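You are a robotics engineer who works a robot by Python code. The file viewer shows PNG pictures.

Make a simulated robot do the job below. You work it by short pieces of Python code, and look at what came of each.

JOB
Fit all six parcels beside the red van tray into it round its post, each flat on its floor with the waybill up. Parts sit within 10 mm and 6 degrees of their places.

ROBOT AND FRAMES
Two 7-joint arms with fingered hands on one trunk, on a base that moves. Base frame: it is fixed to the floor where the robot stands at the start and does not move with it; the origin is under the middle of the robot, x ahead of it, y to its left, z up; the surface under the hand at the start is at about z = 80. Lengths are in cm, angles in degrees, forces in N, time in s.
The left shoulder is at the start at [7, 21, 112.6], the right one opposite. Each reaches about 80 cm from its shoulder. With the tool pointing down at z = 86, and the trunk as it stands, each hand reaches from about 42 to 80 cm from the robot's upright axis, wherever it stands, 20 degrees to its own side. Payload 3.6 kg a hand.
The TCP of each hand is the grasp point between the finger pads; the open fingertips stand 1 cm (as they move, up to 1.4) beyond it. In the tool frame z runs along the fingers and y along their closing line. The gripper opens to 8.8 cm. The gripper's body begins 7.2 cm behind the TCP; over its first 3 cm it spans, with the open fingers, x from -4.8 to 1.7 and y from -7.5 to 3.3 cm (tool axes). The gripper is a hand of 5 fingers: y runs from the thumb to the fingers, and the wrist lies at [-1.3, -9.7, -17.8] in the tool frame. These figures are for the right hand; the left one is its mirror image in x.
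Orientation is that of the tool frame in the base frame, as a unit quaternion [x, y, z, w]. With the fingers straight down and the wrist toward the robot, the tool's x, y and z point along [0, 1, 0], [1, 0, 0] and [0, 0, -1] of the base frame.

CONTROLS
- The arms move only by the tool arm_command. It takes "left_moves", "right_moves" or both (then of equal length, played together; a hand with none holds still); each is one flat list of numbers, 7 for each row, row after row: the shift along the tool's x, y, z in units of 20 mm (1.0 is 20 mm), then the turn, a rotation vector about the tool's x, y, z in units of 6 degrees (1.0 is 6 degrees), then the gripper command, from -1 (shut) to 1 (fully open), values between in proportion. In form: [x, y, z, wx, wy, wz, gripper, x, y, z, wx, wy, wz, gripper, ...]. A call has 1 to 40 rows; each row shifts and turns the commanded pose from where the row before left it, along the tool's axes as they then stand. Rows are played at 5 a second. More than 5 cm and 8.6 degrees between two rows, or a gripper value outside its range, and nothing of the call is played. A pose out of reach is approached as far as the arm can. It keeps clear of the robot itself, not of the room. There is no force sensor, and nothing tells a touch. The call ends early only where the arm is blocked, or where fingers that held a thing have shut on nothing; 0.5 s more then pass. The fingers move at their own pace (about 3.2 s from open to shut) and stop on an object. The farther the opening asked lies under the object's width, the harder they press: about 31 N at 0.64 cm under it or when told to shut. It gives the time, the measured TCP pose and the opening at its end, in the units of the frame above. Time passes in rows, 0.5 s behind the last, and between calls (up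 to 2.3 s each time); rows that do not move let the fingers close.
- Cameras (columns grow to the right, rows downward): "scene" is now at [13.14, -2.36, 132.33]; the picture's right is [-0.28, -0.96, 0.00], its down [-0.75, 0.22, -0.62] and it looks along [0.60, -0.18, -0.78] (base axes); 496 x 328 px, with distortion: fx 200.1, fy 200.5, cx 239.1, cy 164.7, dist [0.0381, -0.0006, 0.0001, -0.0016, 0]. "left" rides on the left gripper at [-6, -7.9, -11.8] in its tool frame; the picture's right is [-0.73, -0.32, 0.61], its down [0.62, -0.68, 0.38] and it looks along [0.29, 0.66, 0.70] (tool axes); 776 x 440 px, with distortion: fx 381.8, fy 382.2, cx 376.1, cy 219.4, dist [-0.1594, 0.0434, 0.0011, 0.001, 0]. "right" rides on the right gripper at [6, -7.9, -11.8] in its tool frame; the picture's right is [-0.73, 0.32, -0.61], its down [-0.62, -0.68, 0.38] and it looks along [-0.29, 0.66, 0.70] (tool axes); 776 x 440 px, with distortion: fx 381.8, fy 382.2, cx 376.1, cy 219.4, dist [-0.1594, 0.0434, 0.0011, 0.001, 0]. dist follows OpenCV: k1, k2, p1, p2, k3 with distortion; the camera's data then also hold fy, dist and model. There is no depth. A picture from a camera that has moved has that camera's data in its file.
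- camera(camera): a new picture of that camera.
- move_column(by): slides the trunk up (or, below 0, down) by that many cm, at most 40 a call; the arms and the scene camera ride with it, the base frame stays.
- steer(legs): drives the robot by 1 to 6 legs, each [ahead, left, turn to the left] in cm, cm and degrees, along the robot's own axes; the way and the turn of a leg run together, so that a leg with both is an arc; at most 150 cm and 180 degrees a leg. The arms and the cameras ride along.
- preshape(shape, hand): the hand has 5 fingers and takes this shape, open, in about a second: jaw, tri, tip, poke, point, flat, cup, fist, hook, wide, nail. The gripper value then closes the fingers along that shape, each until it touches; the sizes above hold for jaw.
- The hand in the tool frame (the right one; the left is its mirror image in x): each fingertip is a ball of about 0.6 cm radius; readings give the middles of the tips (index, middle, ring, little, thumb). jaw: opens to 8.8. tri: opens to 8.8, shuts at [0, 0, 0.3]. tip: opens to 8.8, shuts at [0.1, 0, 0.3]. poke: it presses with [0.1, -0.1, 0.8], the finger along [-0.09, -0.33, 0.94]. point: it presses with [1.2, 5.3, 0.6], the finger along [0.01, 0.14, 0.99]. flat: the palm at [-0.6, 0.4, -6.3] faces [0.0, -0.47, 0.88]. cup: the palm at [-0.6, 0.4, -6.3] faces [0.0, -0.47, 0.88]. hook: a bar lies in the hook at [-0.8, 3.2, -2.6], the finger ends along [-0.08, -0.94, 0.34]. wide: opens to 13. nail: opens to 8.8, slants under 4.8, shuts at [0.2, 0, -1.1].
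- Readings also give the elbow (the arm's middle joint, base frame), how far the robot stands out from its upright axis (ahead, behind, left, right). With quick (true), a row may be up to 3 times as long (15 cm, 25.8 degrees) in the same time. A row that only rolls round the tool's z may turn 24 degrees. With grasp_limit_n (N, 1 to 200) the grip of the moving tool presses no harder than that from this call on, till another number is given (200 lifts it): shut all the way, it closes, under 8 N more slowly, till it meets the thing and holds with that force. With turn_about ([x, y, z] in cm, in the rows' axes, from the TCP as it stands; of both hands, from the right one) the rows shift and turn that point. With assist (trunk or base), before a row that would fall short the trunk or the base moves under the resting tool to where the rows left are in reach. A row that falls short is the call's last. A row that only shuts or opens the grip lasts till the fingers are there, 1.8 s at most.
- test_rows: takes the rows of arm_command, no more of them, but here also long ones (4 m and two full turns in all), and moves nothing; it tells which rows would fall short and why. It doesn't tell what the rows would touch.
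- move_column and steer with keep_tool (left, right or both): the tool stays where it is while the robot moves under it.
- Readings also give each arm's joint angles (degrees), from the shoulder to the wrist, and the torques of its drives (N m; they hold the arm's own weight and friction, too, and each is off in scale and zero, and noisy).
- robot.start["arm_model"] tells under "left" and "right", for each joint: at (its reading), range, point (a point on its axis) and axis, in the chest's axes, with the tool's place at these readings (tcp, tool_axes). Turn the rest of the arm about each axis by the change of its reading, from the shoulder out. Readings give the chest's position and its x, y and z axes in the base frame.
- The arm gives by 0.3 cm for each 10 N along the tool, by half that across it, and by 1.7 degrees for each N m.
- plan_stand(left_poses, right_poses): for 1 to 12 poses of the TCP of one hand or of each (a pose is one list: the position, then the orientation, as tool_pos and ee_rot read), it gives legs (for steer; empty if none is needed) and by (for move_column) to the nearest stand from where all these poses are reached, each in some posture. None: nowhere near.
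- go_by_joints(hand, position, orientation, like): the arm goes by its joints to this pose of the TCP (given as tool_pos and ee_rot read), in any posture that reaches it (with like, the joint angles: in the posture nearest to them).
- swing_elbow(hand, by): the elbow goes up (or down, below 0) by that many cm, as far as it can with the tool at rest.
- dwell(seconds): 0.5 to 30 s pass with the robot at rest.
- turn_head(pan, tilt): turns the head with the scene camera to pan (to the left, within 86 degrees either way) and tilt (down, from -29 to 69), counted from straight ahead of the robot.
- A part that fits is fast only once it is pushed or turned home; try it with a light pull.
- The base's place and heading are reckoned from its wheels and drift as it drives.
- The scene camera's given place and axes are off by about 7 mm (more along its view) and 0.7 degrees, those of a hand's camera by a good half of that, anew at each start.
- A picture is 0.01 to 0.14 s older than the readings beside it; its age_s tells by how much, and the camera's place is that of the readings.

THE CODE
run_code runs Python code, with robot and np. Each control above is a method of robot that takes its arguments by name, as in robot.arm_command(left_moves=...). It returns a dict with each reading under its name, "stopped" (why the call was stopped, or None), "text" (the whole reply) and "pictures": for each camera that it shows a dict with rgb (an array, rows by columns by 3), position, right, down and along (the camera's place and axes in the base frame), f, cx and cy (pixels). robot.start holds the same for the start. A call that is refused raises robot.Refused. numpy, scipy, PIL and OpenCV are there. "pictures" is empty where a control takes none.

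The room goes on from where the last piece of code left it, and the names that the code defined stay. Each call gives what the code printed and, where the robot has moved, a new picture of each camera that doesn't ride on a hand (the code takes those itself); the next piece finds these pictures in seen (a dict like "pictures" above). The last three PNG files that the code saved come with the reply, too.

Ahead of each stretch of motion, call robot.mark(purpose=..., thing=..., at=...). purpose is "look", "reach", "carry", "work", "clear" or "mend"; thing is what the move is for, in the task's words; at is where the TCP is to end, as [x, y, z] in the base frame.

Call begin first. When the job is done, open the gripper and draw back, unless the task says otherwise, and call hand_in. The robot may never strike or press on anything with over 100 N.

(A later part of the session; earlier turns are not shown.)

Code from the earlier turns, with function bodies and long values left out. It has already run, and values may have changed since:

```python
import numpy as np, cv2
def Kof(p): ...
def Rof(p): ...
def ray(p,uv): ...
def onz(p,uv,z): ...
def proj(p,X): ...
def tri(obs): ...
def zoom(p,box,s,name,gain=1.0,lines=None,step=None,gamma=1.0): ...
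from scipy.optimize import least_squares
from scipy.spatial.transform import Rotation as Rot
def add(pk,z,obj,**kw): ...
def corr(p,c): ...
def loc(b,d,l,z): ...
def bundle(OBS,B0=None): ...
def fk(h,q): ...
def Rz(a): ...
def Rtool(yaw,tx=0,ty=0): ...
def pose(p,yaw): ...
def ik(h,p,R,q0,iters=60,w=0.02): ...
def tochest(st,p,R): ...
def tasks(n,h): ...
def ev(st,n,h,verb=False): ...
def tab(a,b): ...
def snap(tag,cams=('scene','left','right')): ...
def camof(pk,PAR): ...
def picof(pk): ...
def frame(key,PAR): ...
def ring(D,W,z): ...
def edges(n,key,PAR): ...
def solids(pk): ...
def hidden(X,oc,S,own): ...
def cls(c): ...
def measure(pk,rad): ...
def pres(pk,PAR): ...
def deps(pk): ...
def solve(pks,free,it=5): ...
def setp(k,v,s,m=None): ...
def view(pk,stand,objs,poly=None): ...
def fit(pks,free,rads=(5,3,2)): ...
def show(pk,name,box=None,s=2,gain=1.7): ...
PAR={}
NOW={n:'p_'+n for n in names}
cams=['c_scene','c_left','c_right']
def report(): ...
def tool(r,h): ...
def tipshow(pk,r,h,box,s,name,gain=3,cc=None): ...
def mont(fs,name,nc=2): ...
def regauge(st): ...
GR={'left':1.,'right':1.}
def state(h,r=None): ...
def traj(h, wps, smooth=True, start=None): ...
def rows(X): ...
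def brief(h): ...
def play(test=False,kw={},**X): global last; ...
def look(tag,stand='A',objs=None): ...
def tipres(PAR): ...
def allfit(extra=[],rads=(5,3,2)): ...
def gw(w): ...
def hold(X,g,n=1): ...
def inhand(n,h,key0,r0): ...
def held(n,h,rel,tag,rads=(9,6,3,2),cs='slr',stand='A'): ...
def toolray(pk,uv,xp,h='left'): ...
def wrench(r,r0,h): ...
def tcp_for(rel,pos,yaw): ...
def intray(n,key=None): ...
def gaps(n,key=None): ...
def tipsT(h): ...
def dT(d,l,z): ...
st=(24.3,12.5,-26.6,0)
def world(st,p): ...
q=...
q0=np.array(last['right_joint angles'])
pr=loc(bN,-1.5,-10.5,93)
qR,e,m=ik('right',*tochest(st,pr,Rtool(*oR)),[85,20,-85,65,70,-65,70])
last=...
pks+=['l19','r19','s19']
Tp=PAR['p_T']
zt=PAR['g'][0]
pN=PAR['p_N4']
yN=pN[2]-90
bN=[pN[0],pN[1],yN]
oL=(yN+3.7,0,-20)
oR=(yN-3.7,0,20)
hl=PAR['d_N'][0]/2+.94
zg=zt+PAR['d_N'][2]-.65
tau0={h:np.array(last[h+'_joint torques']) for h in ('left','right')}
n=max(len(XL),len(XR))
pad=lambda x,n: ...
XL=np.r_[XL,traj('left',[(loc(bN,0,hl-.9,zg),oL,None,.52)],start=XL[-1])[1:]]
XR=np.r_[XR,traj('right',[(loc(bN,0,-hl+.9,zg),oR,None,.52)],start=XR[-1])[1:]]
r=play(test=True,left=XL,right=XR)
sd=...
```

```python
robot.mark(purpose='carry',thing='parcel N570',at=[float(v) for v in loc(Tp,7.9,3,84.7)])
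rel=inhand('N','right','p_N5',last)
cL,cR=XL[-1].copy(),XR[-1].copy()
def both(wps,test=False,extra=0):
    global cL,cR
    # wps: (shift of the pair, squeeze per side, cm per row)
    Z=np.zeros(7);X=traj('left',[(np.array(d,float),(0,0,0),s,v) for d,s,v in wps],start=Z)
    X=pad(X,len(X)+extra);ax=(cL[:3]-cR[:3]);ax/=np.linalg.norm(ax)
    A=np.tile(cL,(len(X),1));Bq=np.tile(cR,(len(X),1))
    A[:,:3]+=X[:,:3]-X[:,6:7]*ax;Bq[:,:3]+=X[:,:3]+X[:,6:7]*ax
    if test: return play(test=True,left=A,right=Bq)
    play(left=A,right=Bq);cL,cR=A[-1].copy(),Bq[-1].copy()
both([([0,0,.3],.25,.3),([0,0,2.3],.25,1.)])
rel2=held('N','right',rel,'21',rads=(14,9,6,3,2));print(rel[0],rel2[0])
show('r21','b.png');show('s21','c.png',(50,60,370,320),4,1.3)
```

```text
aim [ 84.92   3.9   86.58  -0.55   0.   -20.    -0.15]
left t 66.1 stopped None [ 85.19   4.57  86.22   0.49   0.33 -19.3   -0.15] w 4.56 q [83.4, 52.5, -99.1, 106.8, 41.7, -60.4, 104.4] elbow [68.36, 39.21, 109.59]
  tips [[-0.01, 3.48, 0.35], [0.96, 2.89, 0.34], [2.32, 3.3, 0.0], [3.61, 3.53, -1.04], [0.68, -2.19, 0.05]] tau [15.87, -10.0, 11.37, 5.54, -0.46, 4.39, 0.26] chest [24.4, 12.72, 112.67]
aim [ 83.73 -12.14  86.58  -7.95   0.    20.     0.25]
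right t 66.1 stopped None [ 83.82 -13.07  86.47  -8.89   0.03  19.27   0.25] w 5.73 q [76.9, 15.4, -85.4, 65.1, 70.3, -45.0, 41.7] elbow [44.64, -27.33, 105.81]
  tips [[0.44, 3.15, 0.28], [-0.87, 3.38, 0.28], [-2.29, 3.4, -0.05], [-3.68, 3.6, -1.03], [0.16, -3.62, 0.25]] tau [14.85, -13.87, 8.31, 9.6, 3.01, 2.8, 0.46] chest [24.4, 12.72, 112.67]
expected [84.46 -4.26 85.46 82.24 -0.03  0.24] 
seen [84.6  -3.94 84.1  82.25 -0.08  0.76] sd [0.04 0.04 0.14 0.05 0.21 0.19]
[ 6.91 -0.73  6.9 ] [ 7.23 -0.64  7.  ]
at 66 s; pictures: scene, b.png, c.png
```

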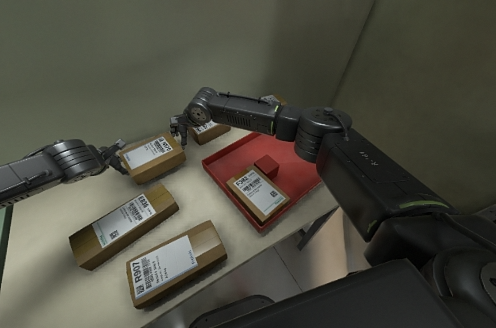

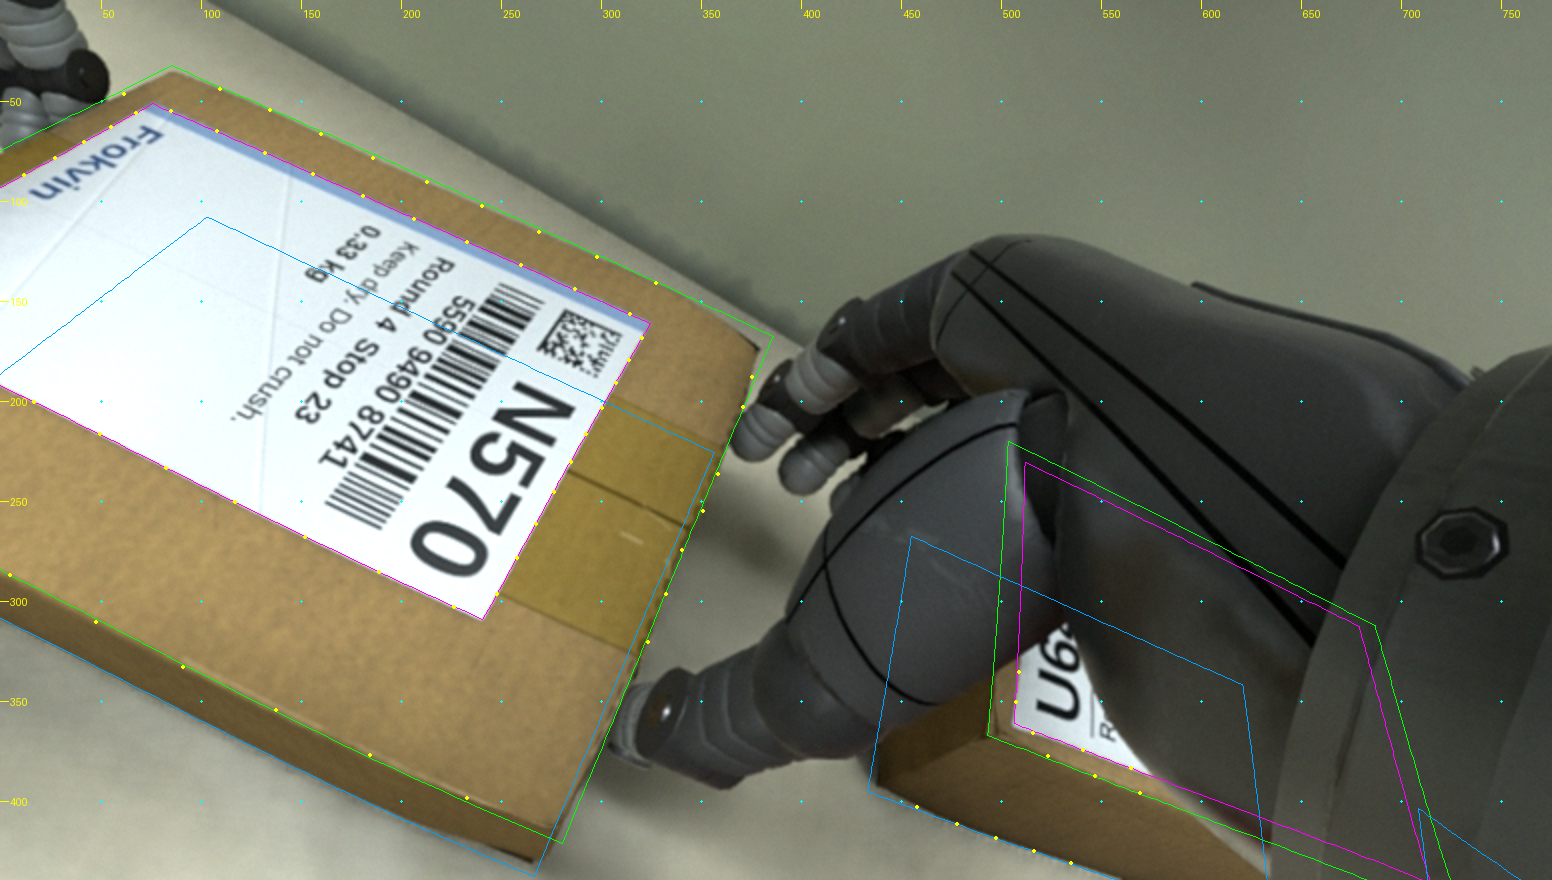

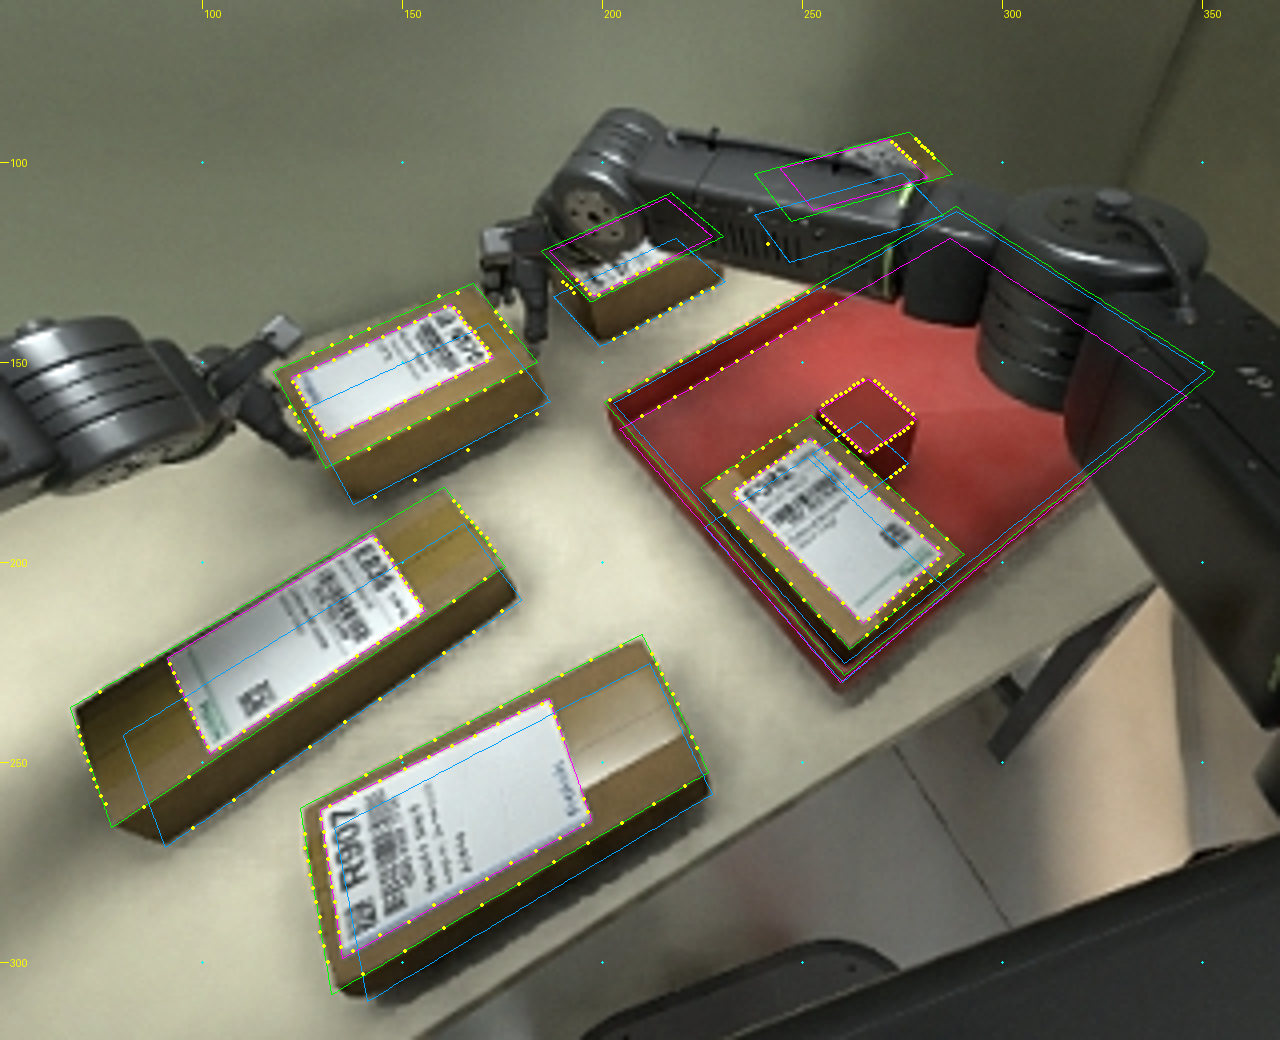

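```python
def tipsP(n,h):
    t,R=tool(last,h);o,M=frame(NOW[n],PAR);return ((np.array(last[h+'_fingertips'])@R.T+t-o)@M-[0,0,PAR['d_'+n][2]]).round(2).tolist()
for h in ('left','right'): print(h,tipsP('N',h))
rel=rel2
o,M=frame(NOW['N'],PAR);d=loc(Tp,8.0,11.4,86.9)-o
wps=[([-.5,-.5,d[2]-.3],0,1.8),(d+[1.3,1.3,0],0,2.6),(d,0,1.2)]
r=both(wps,test=True)
if 'every row is in reach' in r['text']:
    both(wps,extra=1)
    rel=held('N','right',rel,'22',rads=(14,9,6,3,2));print(rel[0],PAR['n_l22'],PAR['n_r22'])
    gaps('N')
    for h in ('left','right'): print(h,tipsP('N',h))
    show('l22','a.png');show('r22','b.png');show('s22','c.png',(110,60,370,280),5,1.3)
```

```text
left [[8.74, -3.19, -1.1], [9.59, -2.5, -1.4], [11.03, -2.75, -1.51], [12.6, -2.81, -0.93], [8.86, 2.53, -1.01]]
right [[-8.87, -3.34, -0.86], [-10.11, -3.51, -1.31], [-11.56, -3.45, -1.48], [-13.21, -3.57, -1.04], [-8.79, 3.43, -0.91]]
16 every row is in reach
left fingertips at the last pose, as now bent (base frame): [[70.4, -15.4, 90.9], [69.8, -14.5, 90.6], [70.3, -13.2, 90.4], [70.4, -11.6, 90.9], [64.8, -14.7, 90.9]]
right fingertips at the last pose, as now bent (base frame): [[68.9, -31.1, 91.2], [68.9, -32.4, 90.7], [68.7, -33.8, 90.5], [68.6, -35.4, 91.0], [62.1, -30.5, 91.0]]
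aim [ 66.78 -15.16  91.22  -0.55   0.   -20.    -0.15]
left t 69.8 stopped None [ 66.9  -14.97  91.29   0.49   0.25 -19.38  -0.15] w 5.09 q [106.4, 8.5, -115.5, 106.8, 57.3, -74.0, 142.1] elbow [67.25, 16.84, 119.96]
  tips [[-0.09, 3.31, 0.33], [0.87, 3.27, 0.3], [2.32, 3.3, 0.0], [3.61, 3.53, -1.04], [0.57, -2.99, 0.18]] tau [16.0, -3.22, 12.21, -1.96, -2.75, 2.55, 0.27] chest [24.34, 12.4, 112.5]
aim [ 65.59 -31.2   91.22  -7.95   0.    20.     0.25]
right t 69.8 stopped None [ 65.52 -32.19  91.26  -8.89  -0.03  19.52   0.25] w 5.19 q [76.3, 59.7, -80.0, 96.6, 87.5, -47.8, 23.3] elbow [25.28, -39.34, 108.82]
  tips [[0.02, 3.22, 0.36], [-0.97, 3.24, 0.31], [-2.29, 3.4, -0.05], [-3.68, 3.6, -1.03], [-0.56, -2.95, 0.22]] tau [10.56, -6.63, 7.31, 8.11, 3.21, 1.27, 0.24] chest [24.34, 12.4, 112.5]
expected [ 66.31 -23.05  84.09  87.08  -0.15   0.52] 
seen [ 66.68 -23.54  85.11  86.55  -6.42  -0.08] sd [0.03 0.02 0.12 0.02 0.23 0.17]
[ 6.65 -0.19  7.35] [ 0.   -0.01  0.02  0.03  0.01 -0.03] [-0.03  0.03 -0.03  0.03  0.04 -0.12]
N bottom corners (d,l,z): [[2.56, 19.15, 5.83], [14.01, 19.13, 7.11], [13.98, 2.63, 7.09], [2.53, 2.65, 5.8]] 
  top [[2.02, 19.15, 10.63], [13.47, 19.13, 11.92], [13.44, 2.62, 11.89], [1.99, 2.64, 10.6]]
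  walls +- 13.83 20.25 post d -3.85 1.75 l 3.72 9.27
left [[8.67, -3.28, -0.74], [9.58, -3.12, -1.02], [11.05, -2.99, -1.21], [12.62, -3.14, -0.67], [8.76, 3.02, -0.09]]
right [[-8.8, -3.28, -0.78], [-9.75, -3.2, -1.06], [-11.12, -3.25, -1.16], [-12.77, -3.39, -0.71], [-8.96, 2.89, -0.16]]
at 70 s; pictures: scene, a.png, b.png, c.png
```

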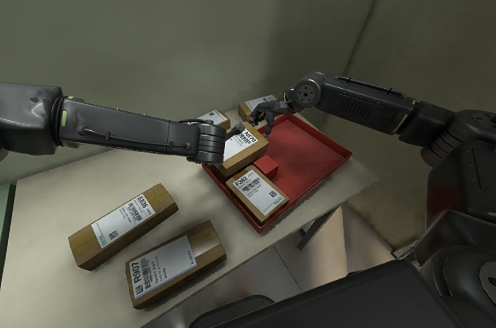

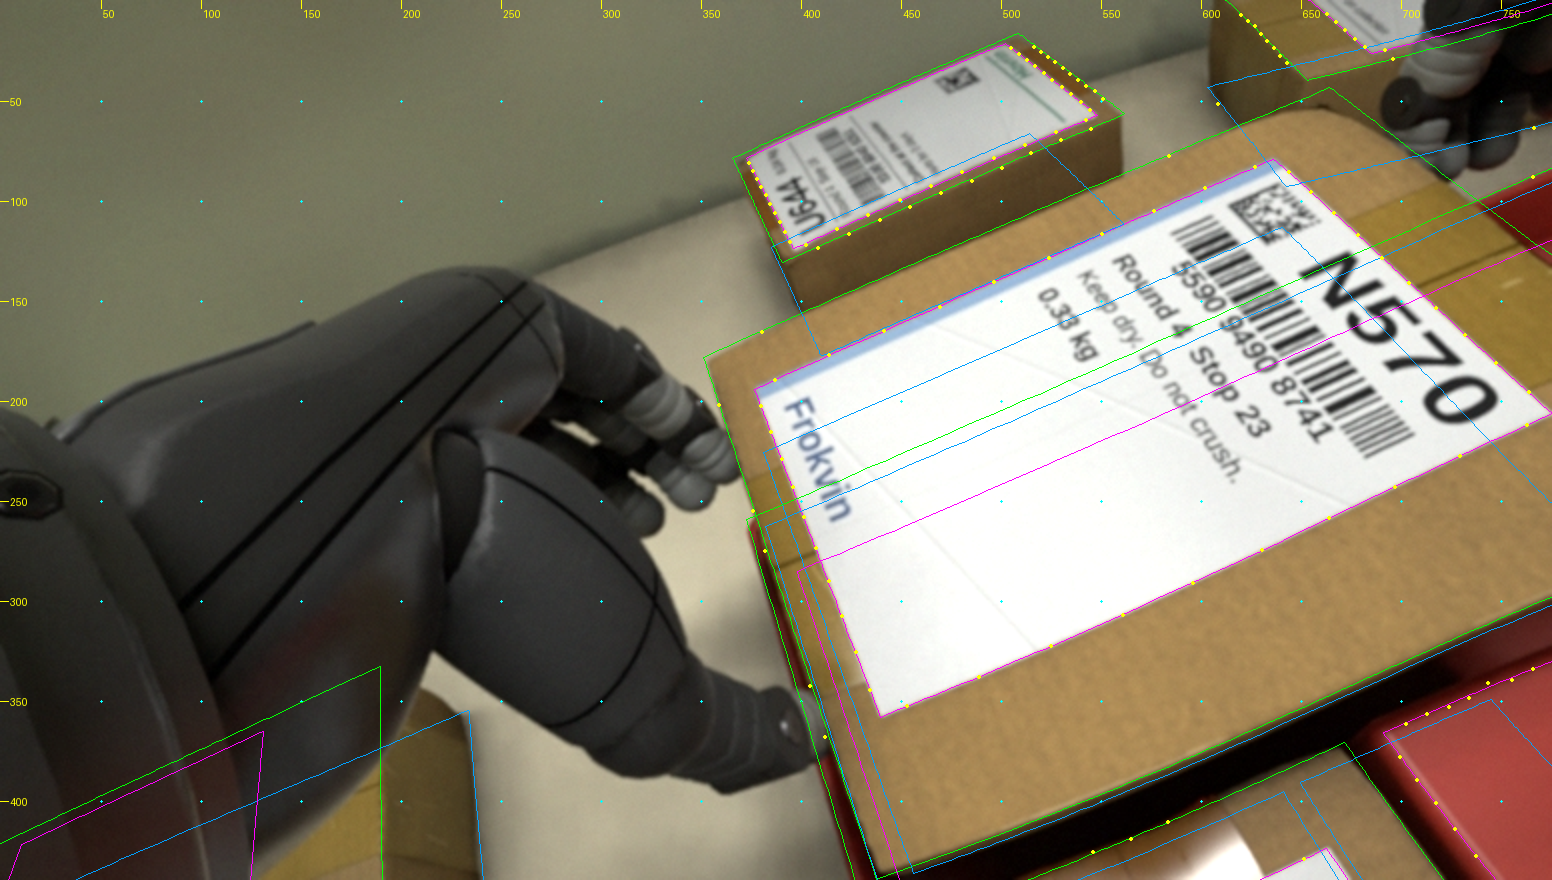

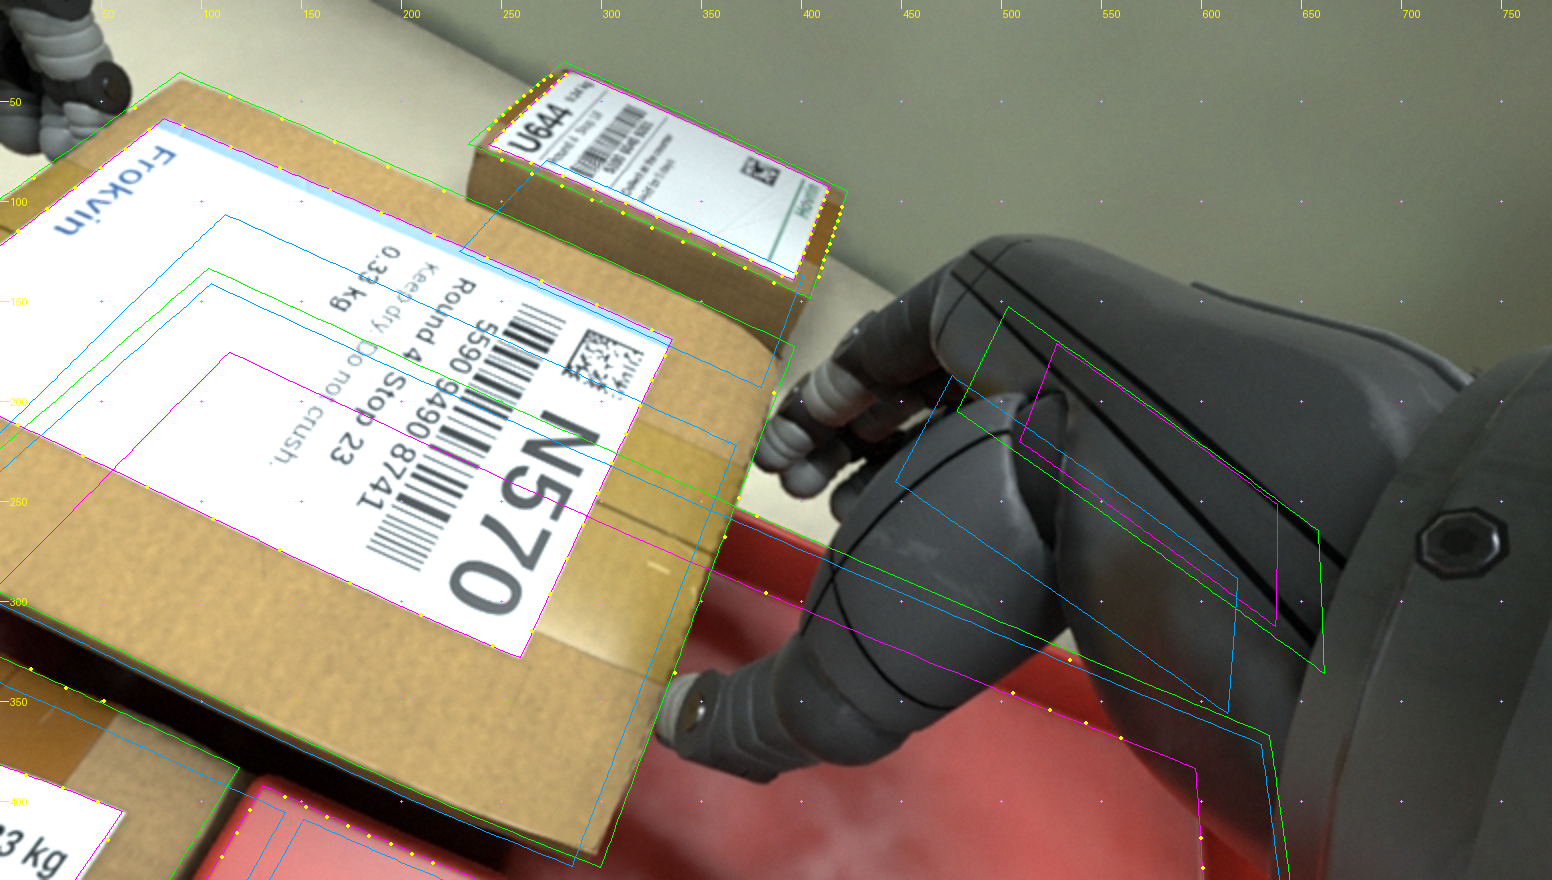

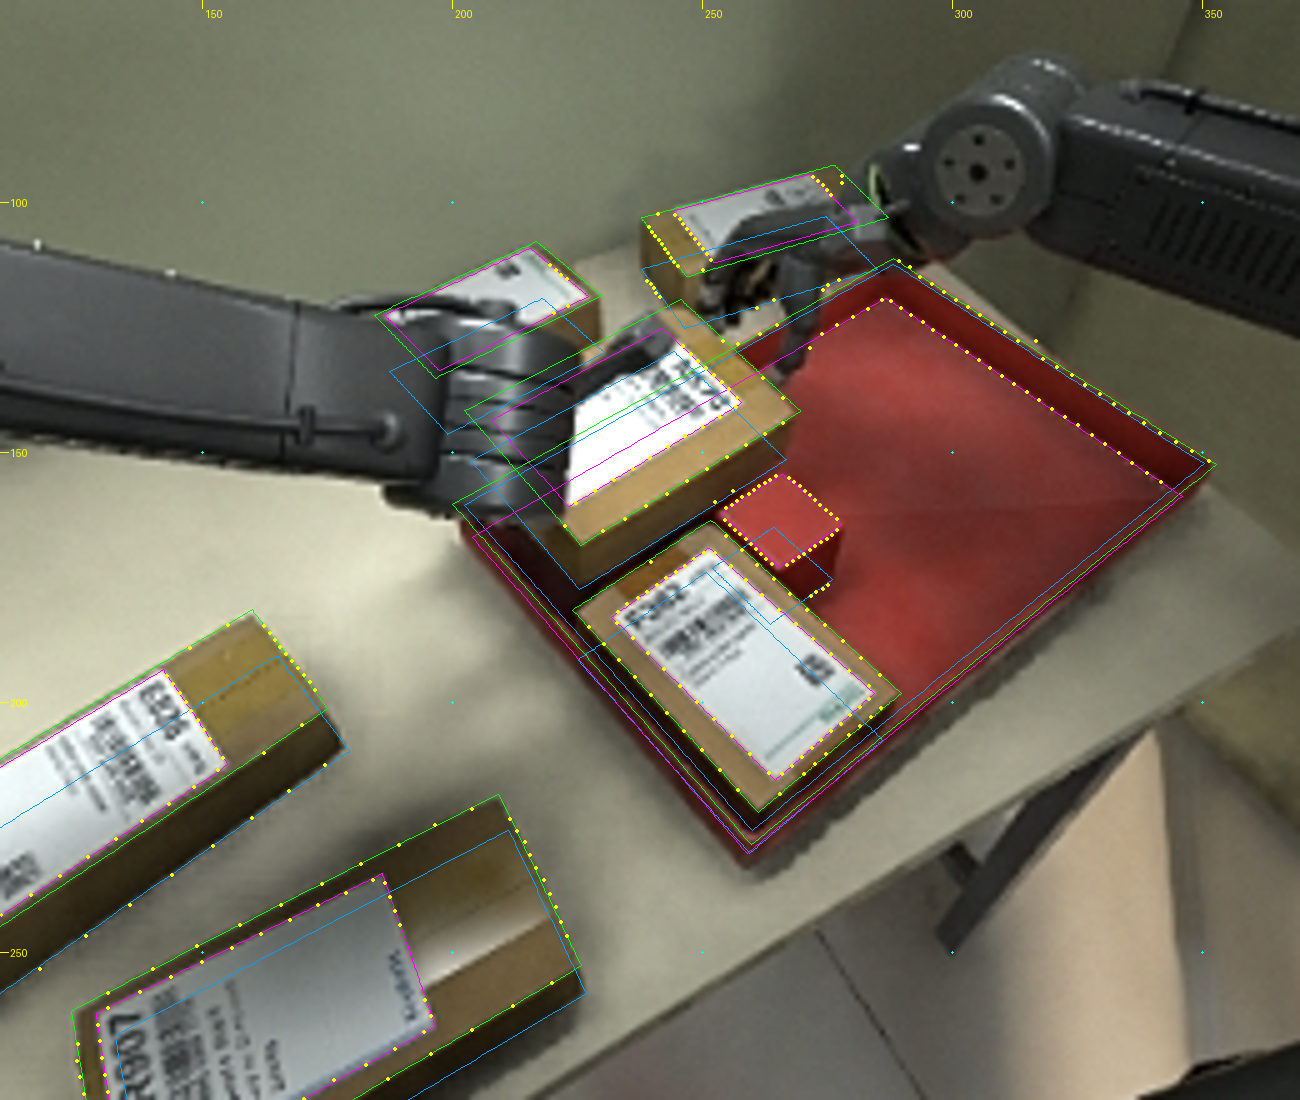

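```python
def ori(R): return least_squares(lambda v:Rot.from_matrix(Rtool(*v).T@R).as_rotvec(),[np.degrees(np.arctan2(R[1,1],R[0,1])),0,0]).x
Rp=Rot.from_rotvec(np.radians(6.4)*dT(0,1,0)).as_matrix()
prof=[(0,0,0,0),(0,.1,-.3,.2),(0,.25,-.85,.55),(0,.45,-1.5,.9),(0,.5,-2.2,1),(0,.5,-3.0,1),(0,.55,-3.8,1),(0,.7,-4.6,1),(.03,.9,-5.3,1),(.08,1.0,-5.75,1),(.1,1.05,-5.95,1)]
def mk(c):
    o=ori(Rp@Rtool(*c[3:6]));return np.array([np.r_[c[:3]+dT(*p[:3]),c[3:6]+p[3]*(o-c[3:6]),c[6]] for p in prof])
A,Bq=mk(cL),mk(cR)
r=play(test=True,left=A,right=Bq)
if 'every row is in reach' in r['text']:
    play(left=A,right=Bq);cL,cR=A[-1].copy(),Bq[-1].copy()
    rel=held('N','right',rel,'23',rads=(14,9,6,3,2));print(rel[0],PAR['n_l23'],PAR['n_r23'])
    gaps('N')
    for h in ('left','right'): print(h,tipsP('N',h),tipsT(h))
    show('l23','a.png');show('r23','b.png');show('s23','c.png',(110,60,370,280),5,1.3)
```

```text
10 every row is in reach
left fingertips at the last pose, as now bent (base frame): [[70.3, -14.5, 84.6], [70.2, -13.6, 84.3], [70.3, -12.1, 84.1], [70.5, -10.6, 84.6], [64.0, -13.8, 85.2]]
right fingertips at the last pose, as now bent (base frame): [[69.0, -30.5, 84.7], [68.8, -31.5, 84.3], [68.7, -32.8, 84.2], [68.8, -34.4, 84.7], [62.7, -30.3, 85.3]]
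aim [ 66.97 -14.12  85.27   0.57   6.51 -19.44  -0.15]
left t 72.3 stopped None [ 67.14 -13.94  85.21   1.56   6.61 -18.8   -0.15] w 5.09 q [99.5, 10.5, -118.3, 104.4, 54.6, -68.2, 142.0] elbow [67.96, 17.39, 116.59]
  tips [[0.03, 3.27, 0.31], [0.87, 3.27, 0.3], [2.32, 3.3, 0.0], [3.61, 3.53, -1.04], [0.67, -2.97, 0.14]] tau [16.07, -4.01, 11.53, -0.97, -2.25, 2.83, 0.17] chest [24.32, 12.45, 112.54]
aim [ 65.78 -30.16  85.27  -9.08   6.52  19.56   0.25]
right t 72.3 stopped None [ 65.54 -30.96  85.46 -10.14   6.57  18.72   0.25] w 5.22 q [72.4, 54.7, -82.5, 91.8, 84.9, -48.6, 24.5] elbow [27.34, -38.78, 106.91]
  tips [[0.0, 3.41, 0.31], [-0.97, 3.24, 0.31], [-2.29, 3.4, -0.05], [-3.68, 3.6, -1.03], [-0.56, -2.95, 0.22]] tau [10.98, -8.11, 6.99, 8.55, 3.41, 1.26, 0.32] chest [24.32, 12.45, 112.54]
expected [ 66.18 -22.28  84.99  80.69   0.1    0.17] 
seen [ 66.31 -22.36  85.02  80.64  -0.24  -0.3 ] sd [0.03 0.02 0.12 0.03 0.23 0.18]
[ 6.59 -0.05  7.38] [-0.02  0.05 -0.09  0.01  0.01  0.03] [-0.07  0.01 -0.04  0.01  0.06 -0.04]
N bottom corners (d,l,z): [[2.06, 20.31, 0.56], [13.58, 20.27, 0.61], [13.53, 3.76, 0.53], [2.01, 3.8, 0.48]] 
  top [[2.04, 20.28, 5.4], [13.56, 20.24, 5.44], [13.51, 3.74, 5.36], [1.99, 3.78, 5.31]]
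  walls +- 13.83 20.25 post d -3.85 1.75 l 3.72 9.27
left [[8.71, -3.32, -0.99], [9.5, -3.22, -1.26], [10.97, -3.08, -1.45], [12.55, -3.23, -0.92], [8.78, 2.91, -0.31]] [[11.13, 20.72, 4.45], [11.03, 21.51, 4.18], [10.9, 22.97, 4.0], [11.05, 24.55, 4.53], [4.89, 20.8, 5.1]]
right [[-8.75, -3.36, -0.66], [-9.66, -3.09, -0.94], [-11.03, -3.14, -1.04], [-12.67, -3.27, -0.57], [-8.86, 3.0, -0.01]] [[11.11, 3.25, 4.69], [10.83, 2.35, 4.4], [10.88, 0.97, 4.3], [11.01, -0.67, 4.75], [4.75, 3.16, 5.31]]
at 72 s; pictures: scene, a.png, b.png, c.png
```

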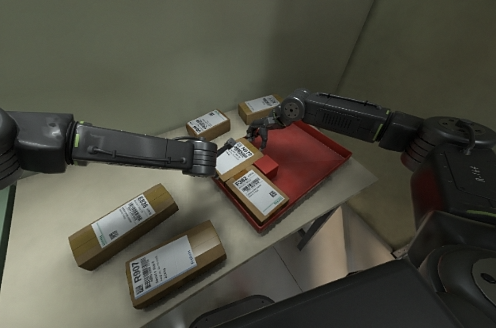

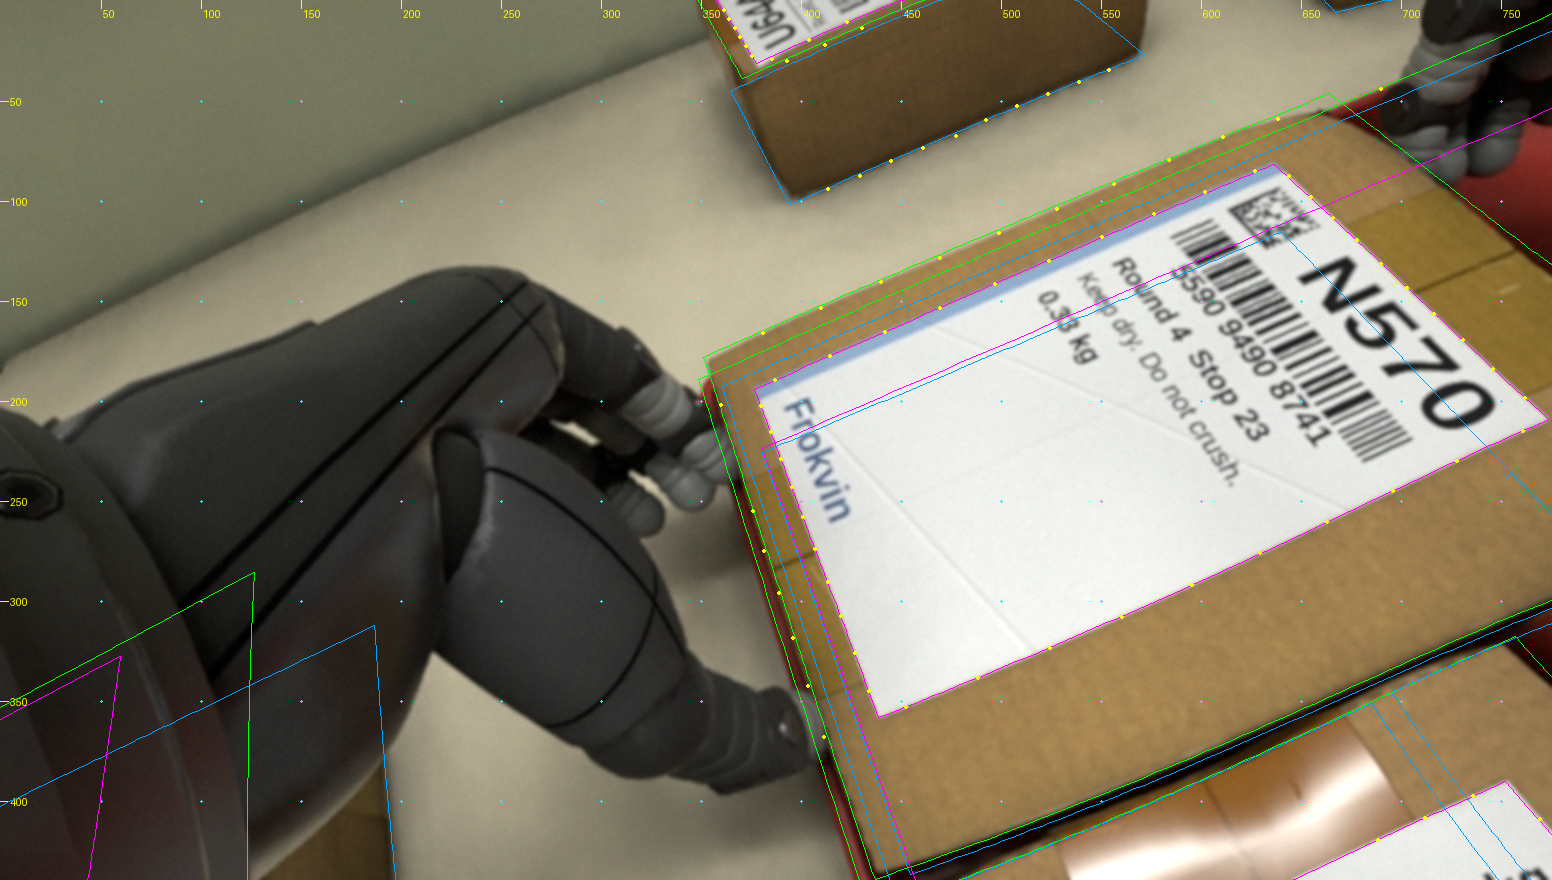

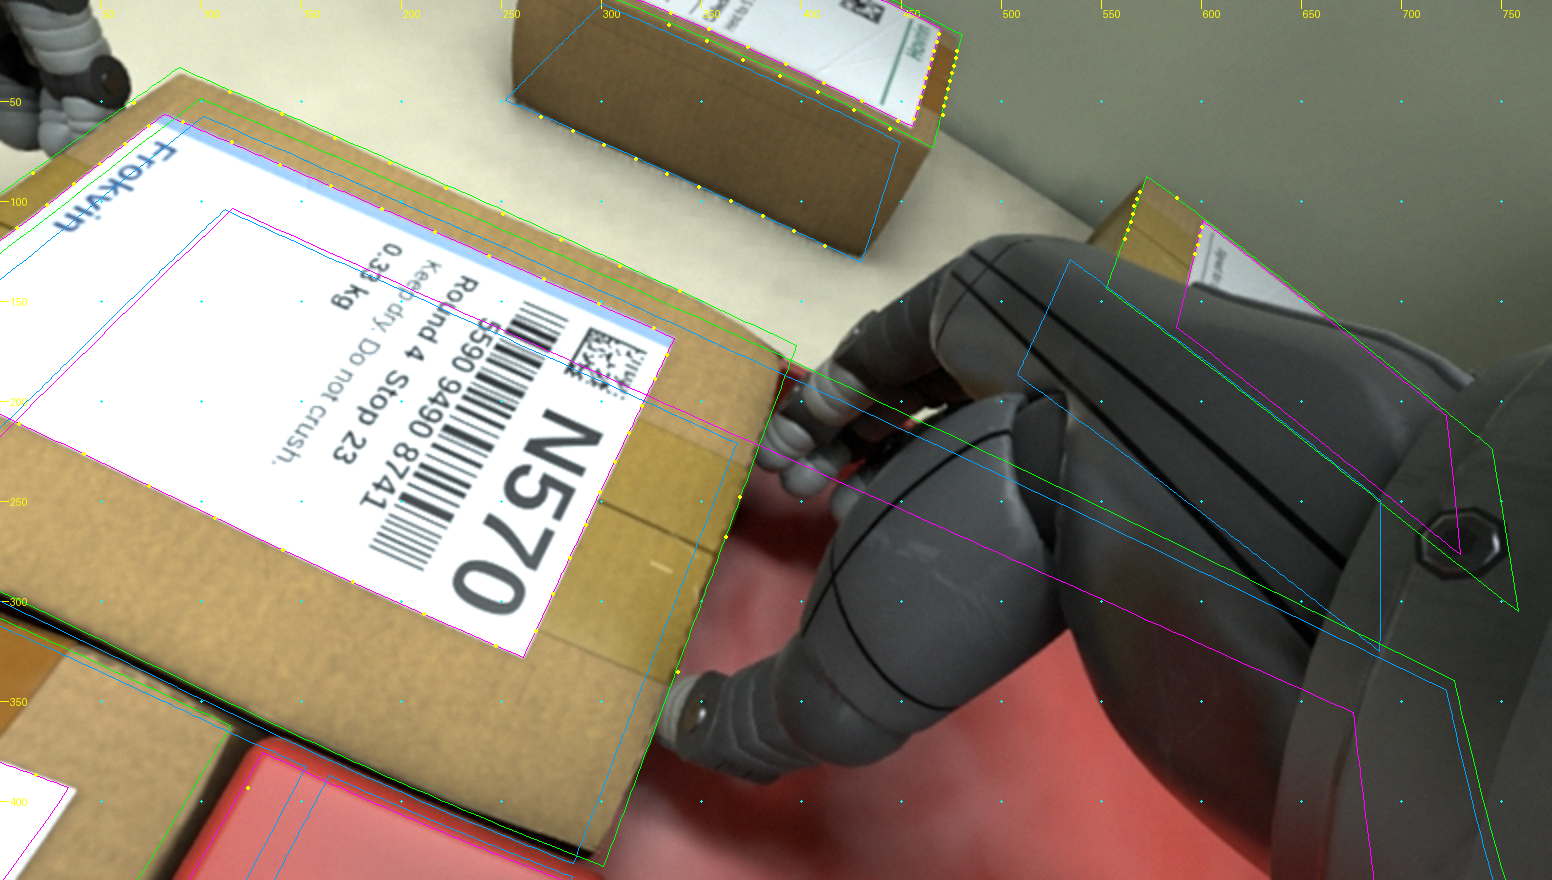

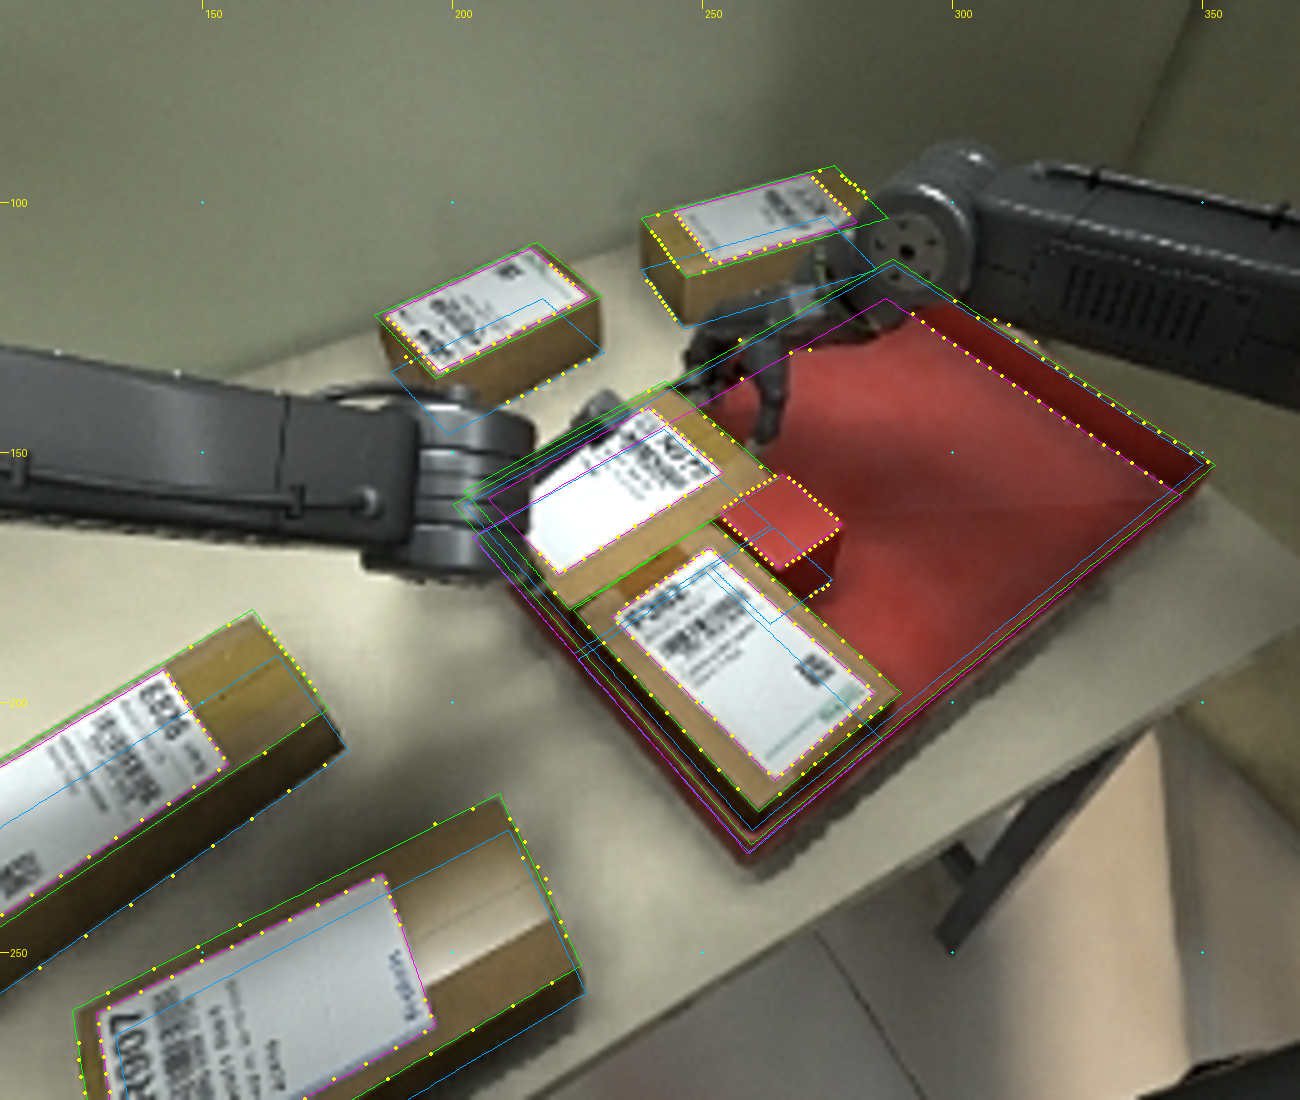

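```python
pE=PAR['p_E']
A=traj('left',[(cL[:3]+dT(0,1.9,-.05),cL[3:6],None,.7),(cL[:3]+dT(0,4,4),cL[3:6],None,2.3),([80,31,96],(0,0,-19),None,4.3)],start=cL)
Bq=traj('right',[(cR[:3]+dT(0,-1.7,-.12),cR[3:6],None,.55),(cR[:3]+dT(0,-2,4.8),cR[3:6],None,2.),(loc(pE,0,-3,89),(pE[2],0,2),1,4.),(loc(pE,0,.4,88),pE[2],1,2.2)],start=cR)
r=play(test=True,left=A,right=Bq)
if 'every row is in reach' in r['text']:
    robot.mark(purpose='clear',thing='parcel N570',at=[float(v) for v in Bq[7][:3]])
    play(left=A[:8],right=Bq[:8])
    if not last['stopped']:
        robot.mark(purpose='reach',thing='parcel E836',at=[float(v) for v in loc(pE,0,.4,84.3)])
        play(left=A[7:],right=Bq[7:])
        last=robot.preshape(shape='wide',hand='right');GR['right']=1.;brief('right')
    NOW['N']='p_Nin';setp('p_Nin',PAR['h_N23'][:3],[3,3,10]);NOW['E']='p_E2';setp('p_E2',PAR['p_E'],[3,3,10]);look('24')
    sd=fit(['s24','r24'],['p_Nin','p_Fin','p_E2','n_s24','n_r24'],(8,5,3,2));print(PAR['p_E'],PAR['p_E2'],PAR['n_r24']);gaps('N');gaps('F')
    show('r24','b.png');show('s24','c.png',(50,60,370,320),4,1.3)
```

```text
20 every row is in reach
left fingertips at the last pose, as now bent (base frame): [[83.2, 30.8, 95.5], [83.2, 31.7, 95.2], [83.3, 33.1, 95.1], [83.4, 34.7, 95.6], [76.9, 31.5, 95.4]]
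right fingertips at the last pose, as now bent (base frame): [[73.7, 11.6, 87.6], [73.6, 10.7, 87.6], [73.6, 9.4, 87.9], [73.8, 8.1, 88.9], [67.3, 11.4, 87.7]]
aim [ 68.85  -5.13  90.09   0.5    5.71 -19.39  -0.15]
left t 75.1 stopped None [ 68.95  -5.33  89.95   0.82   6.09 -19.42  -0.15] w 5.43 q [108.3, 27.7, -120.0, 121.9, 54.0, -68.2, 139.7] elbow [69.41, 26.97, 119.96]
  tips [[-0.55, 3.3, 0.32], [0.91, 3.3, 0.33], [2.32, 3.3, 0.0], [3.61, 3.53, -1.04], [0.08, -3.34, 0.23]] tau [13.85, 0.37, 5.77, -0.48, -0.46, -0.36, -0.02] chest [24.32, 12.58, 112.48]
aim [ 65.82 -30.22  89.54  -8.75   6.21  18.74   0.29]
right t 75.1 stopped None [ 65.75 -30.18  89.6   -8.81   6.08  18.41   0.29] w 5.57 q [76.2, 55.2, -80.6, 94.7, 86.1, -53.5, 25.8] elbow [27.55, -38.64, 108.34]
  tips [[0.54, 3.39, 0.43], [-0.97, 3.39, 0.33], [-2.29, 3.4, -0.05], [-3.68, 3.6, -1.03], [0.07, -3.46, 0.18]] tau [12.29, 1.57, 7.0, 0.87, 0.04, 0.53, -0.04] chest [24.32, 12.58, 112.48]
aim [ 80.    31.    96.     0.     0.   -19.    -0.15]
left t 78.9 stopped None [ 79.98  30.67  95.89   0.     0.49 -19.22  -0.15] w 5.43 q [121.5, 106.8, -115.7, 127.4, 67.5, -62.2, 58.5] elbow [49.0, 57.71, 108.02]
  tips [[-0.55, 3.3, 0.32], [0.91, 3.3, 0.33], [2.32, 3.3, 0.0], [3.61, 3.53, -1.04], [0.08, -3.34, 0.23]] tau [2.73, -5.87, 6.24, 1.11, -0.32, 0.29, -0.07] chest [24.47, 12.9, 112.55]
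aim [70.27 11.86 88.   -2.09  0.    0.    1.  ]
right t 78.9 stopped None [70.36 11.98 87.89 -2.11  0.07 -0.41  1.  ] w 8.32 q [86.8, -8.1, -99.6, 94.5, 48.7, -76.4, 86.1] elbow [50.7, -16.3, 110.51]
  tips [[0.47, 4.96, 0.18], [-0.92, 4.86, 0.37], [-2.32, 4.97, 0.01], [-3.58, 4.83, -1.59], [0.09, -5.02, 0.1]] tau [11.57, 0.25, 6.58, 0.66, -0.49, 0.09, -0.09] chest [24.47, 12.9, 112.55]
right t 79.8 stopped None [70.37 11.97 87.89 -2.11  0.07 -0.41  1.  ] w 12.94 q [86.8, -8.0, -99.6, 94.5, 48.7, -76.4, 86.1] elbow [50.7, -16.3, 110.51]
  tips [[0.56, 7.09, -1.15], [-0.91, 7.02, -1.01], [-2.3, 6.81, -1.07], [-3.73, 6.19, -2.83], [-0.09, -7.14, -1.26]] tau [12.31, -0.44, 6.73, 0.26, -0.56, 0.05, -0.03] chest [24.47, 12.91, 112.55]
[70.25 11.46 -2.09] [70.26 11.39 -1.99] [-0.02 -0.07 -0.04 -0.02  0.02  0.  ]
N bottom corners (d,l,z): [[2.0, 20.4, 0.44], [13.52, 20.35, 0.44], [13.46, 3.85, 0.44], [1.94, 3.89, 0.44]] 
  top [[2.0, 20.4, 5.28], [13.52, 20.35, 5.28], [13.46, 3.85, 5.28], [1.94, 3.89, 5.28]]
  walls +- 13.83 20.25 post d -3.85 1.75 l 3.72 9.27
F bottom corners (d,l,z): [[1.61, 20.27, 0.44], [1.73, 9.73, 0.44], [-13.77, 9.56, 0.44], [-13.89, 20.1, 0.44]] 
  top [[1.61, 20.27, 5.89], [1.73, 9.73, 5.89], [-13.77, 9.56, 5.89], [-13.89, 20.1, 5.89]]
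  walls +- 13.83 20.25 post d -3.85 1.75 l 3.72 9.27
at 80 s; pictures: scene, b.png, c.png
```

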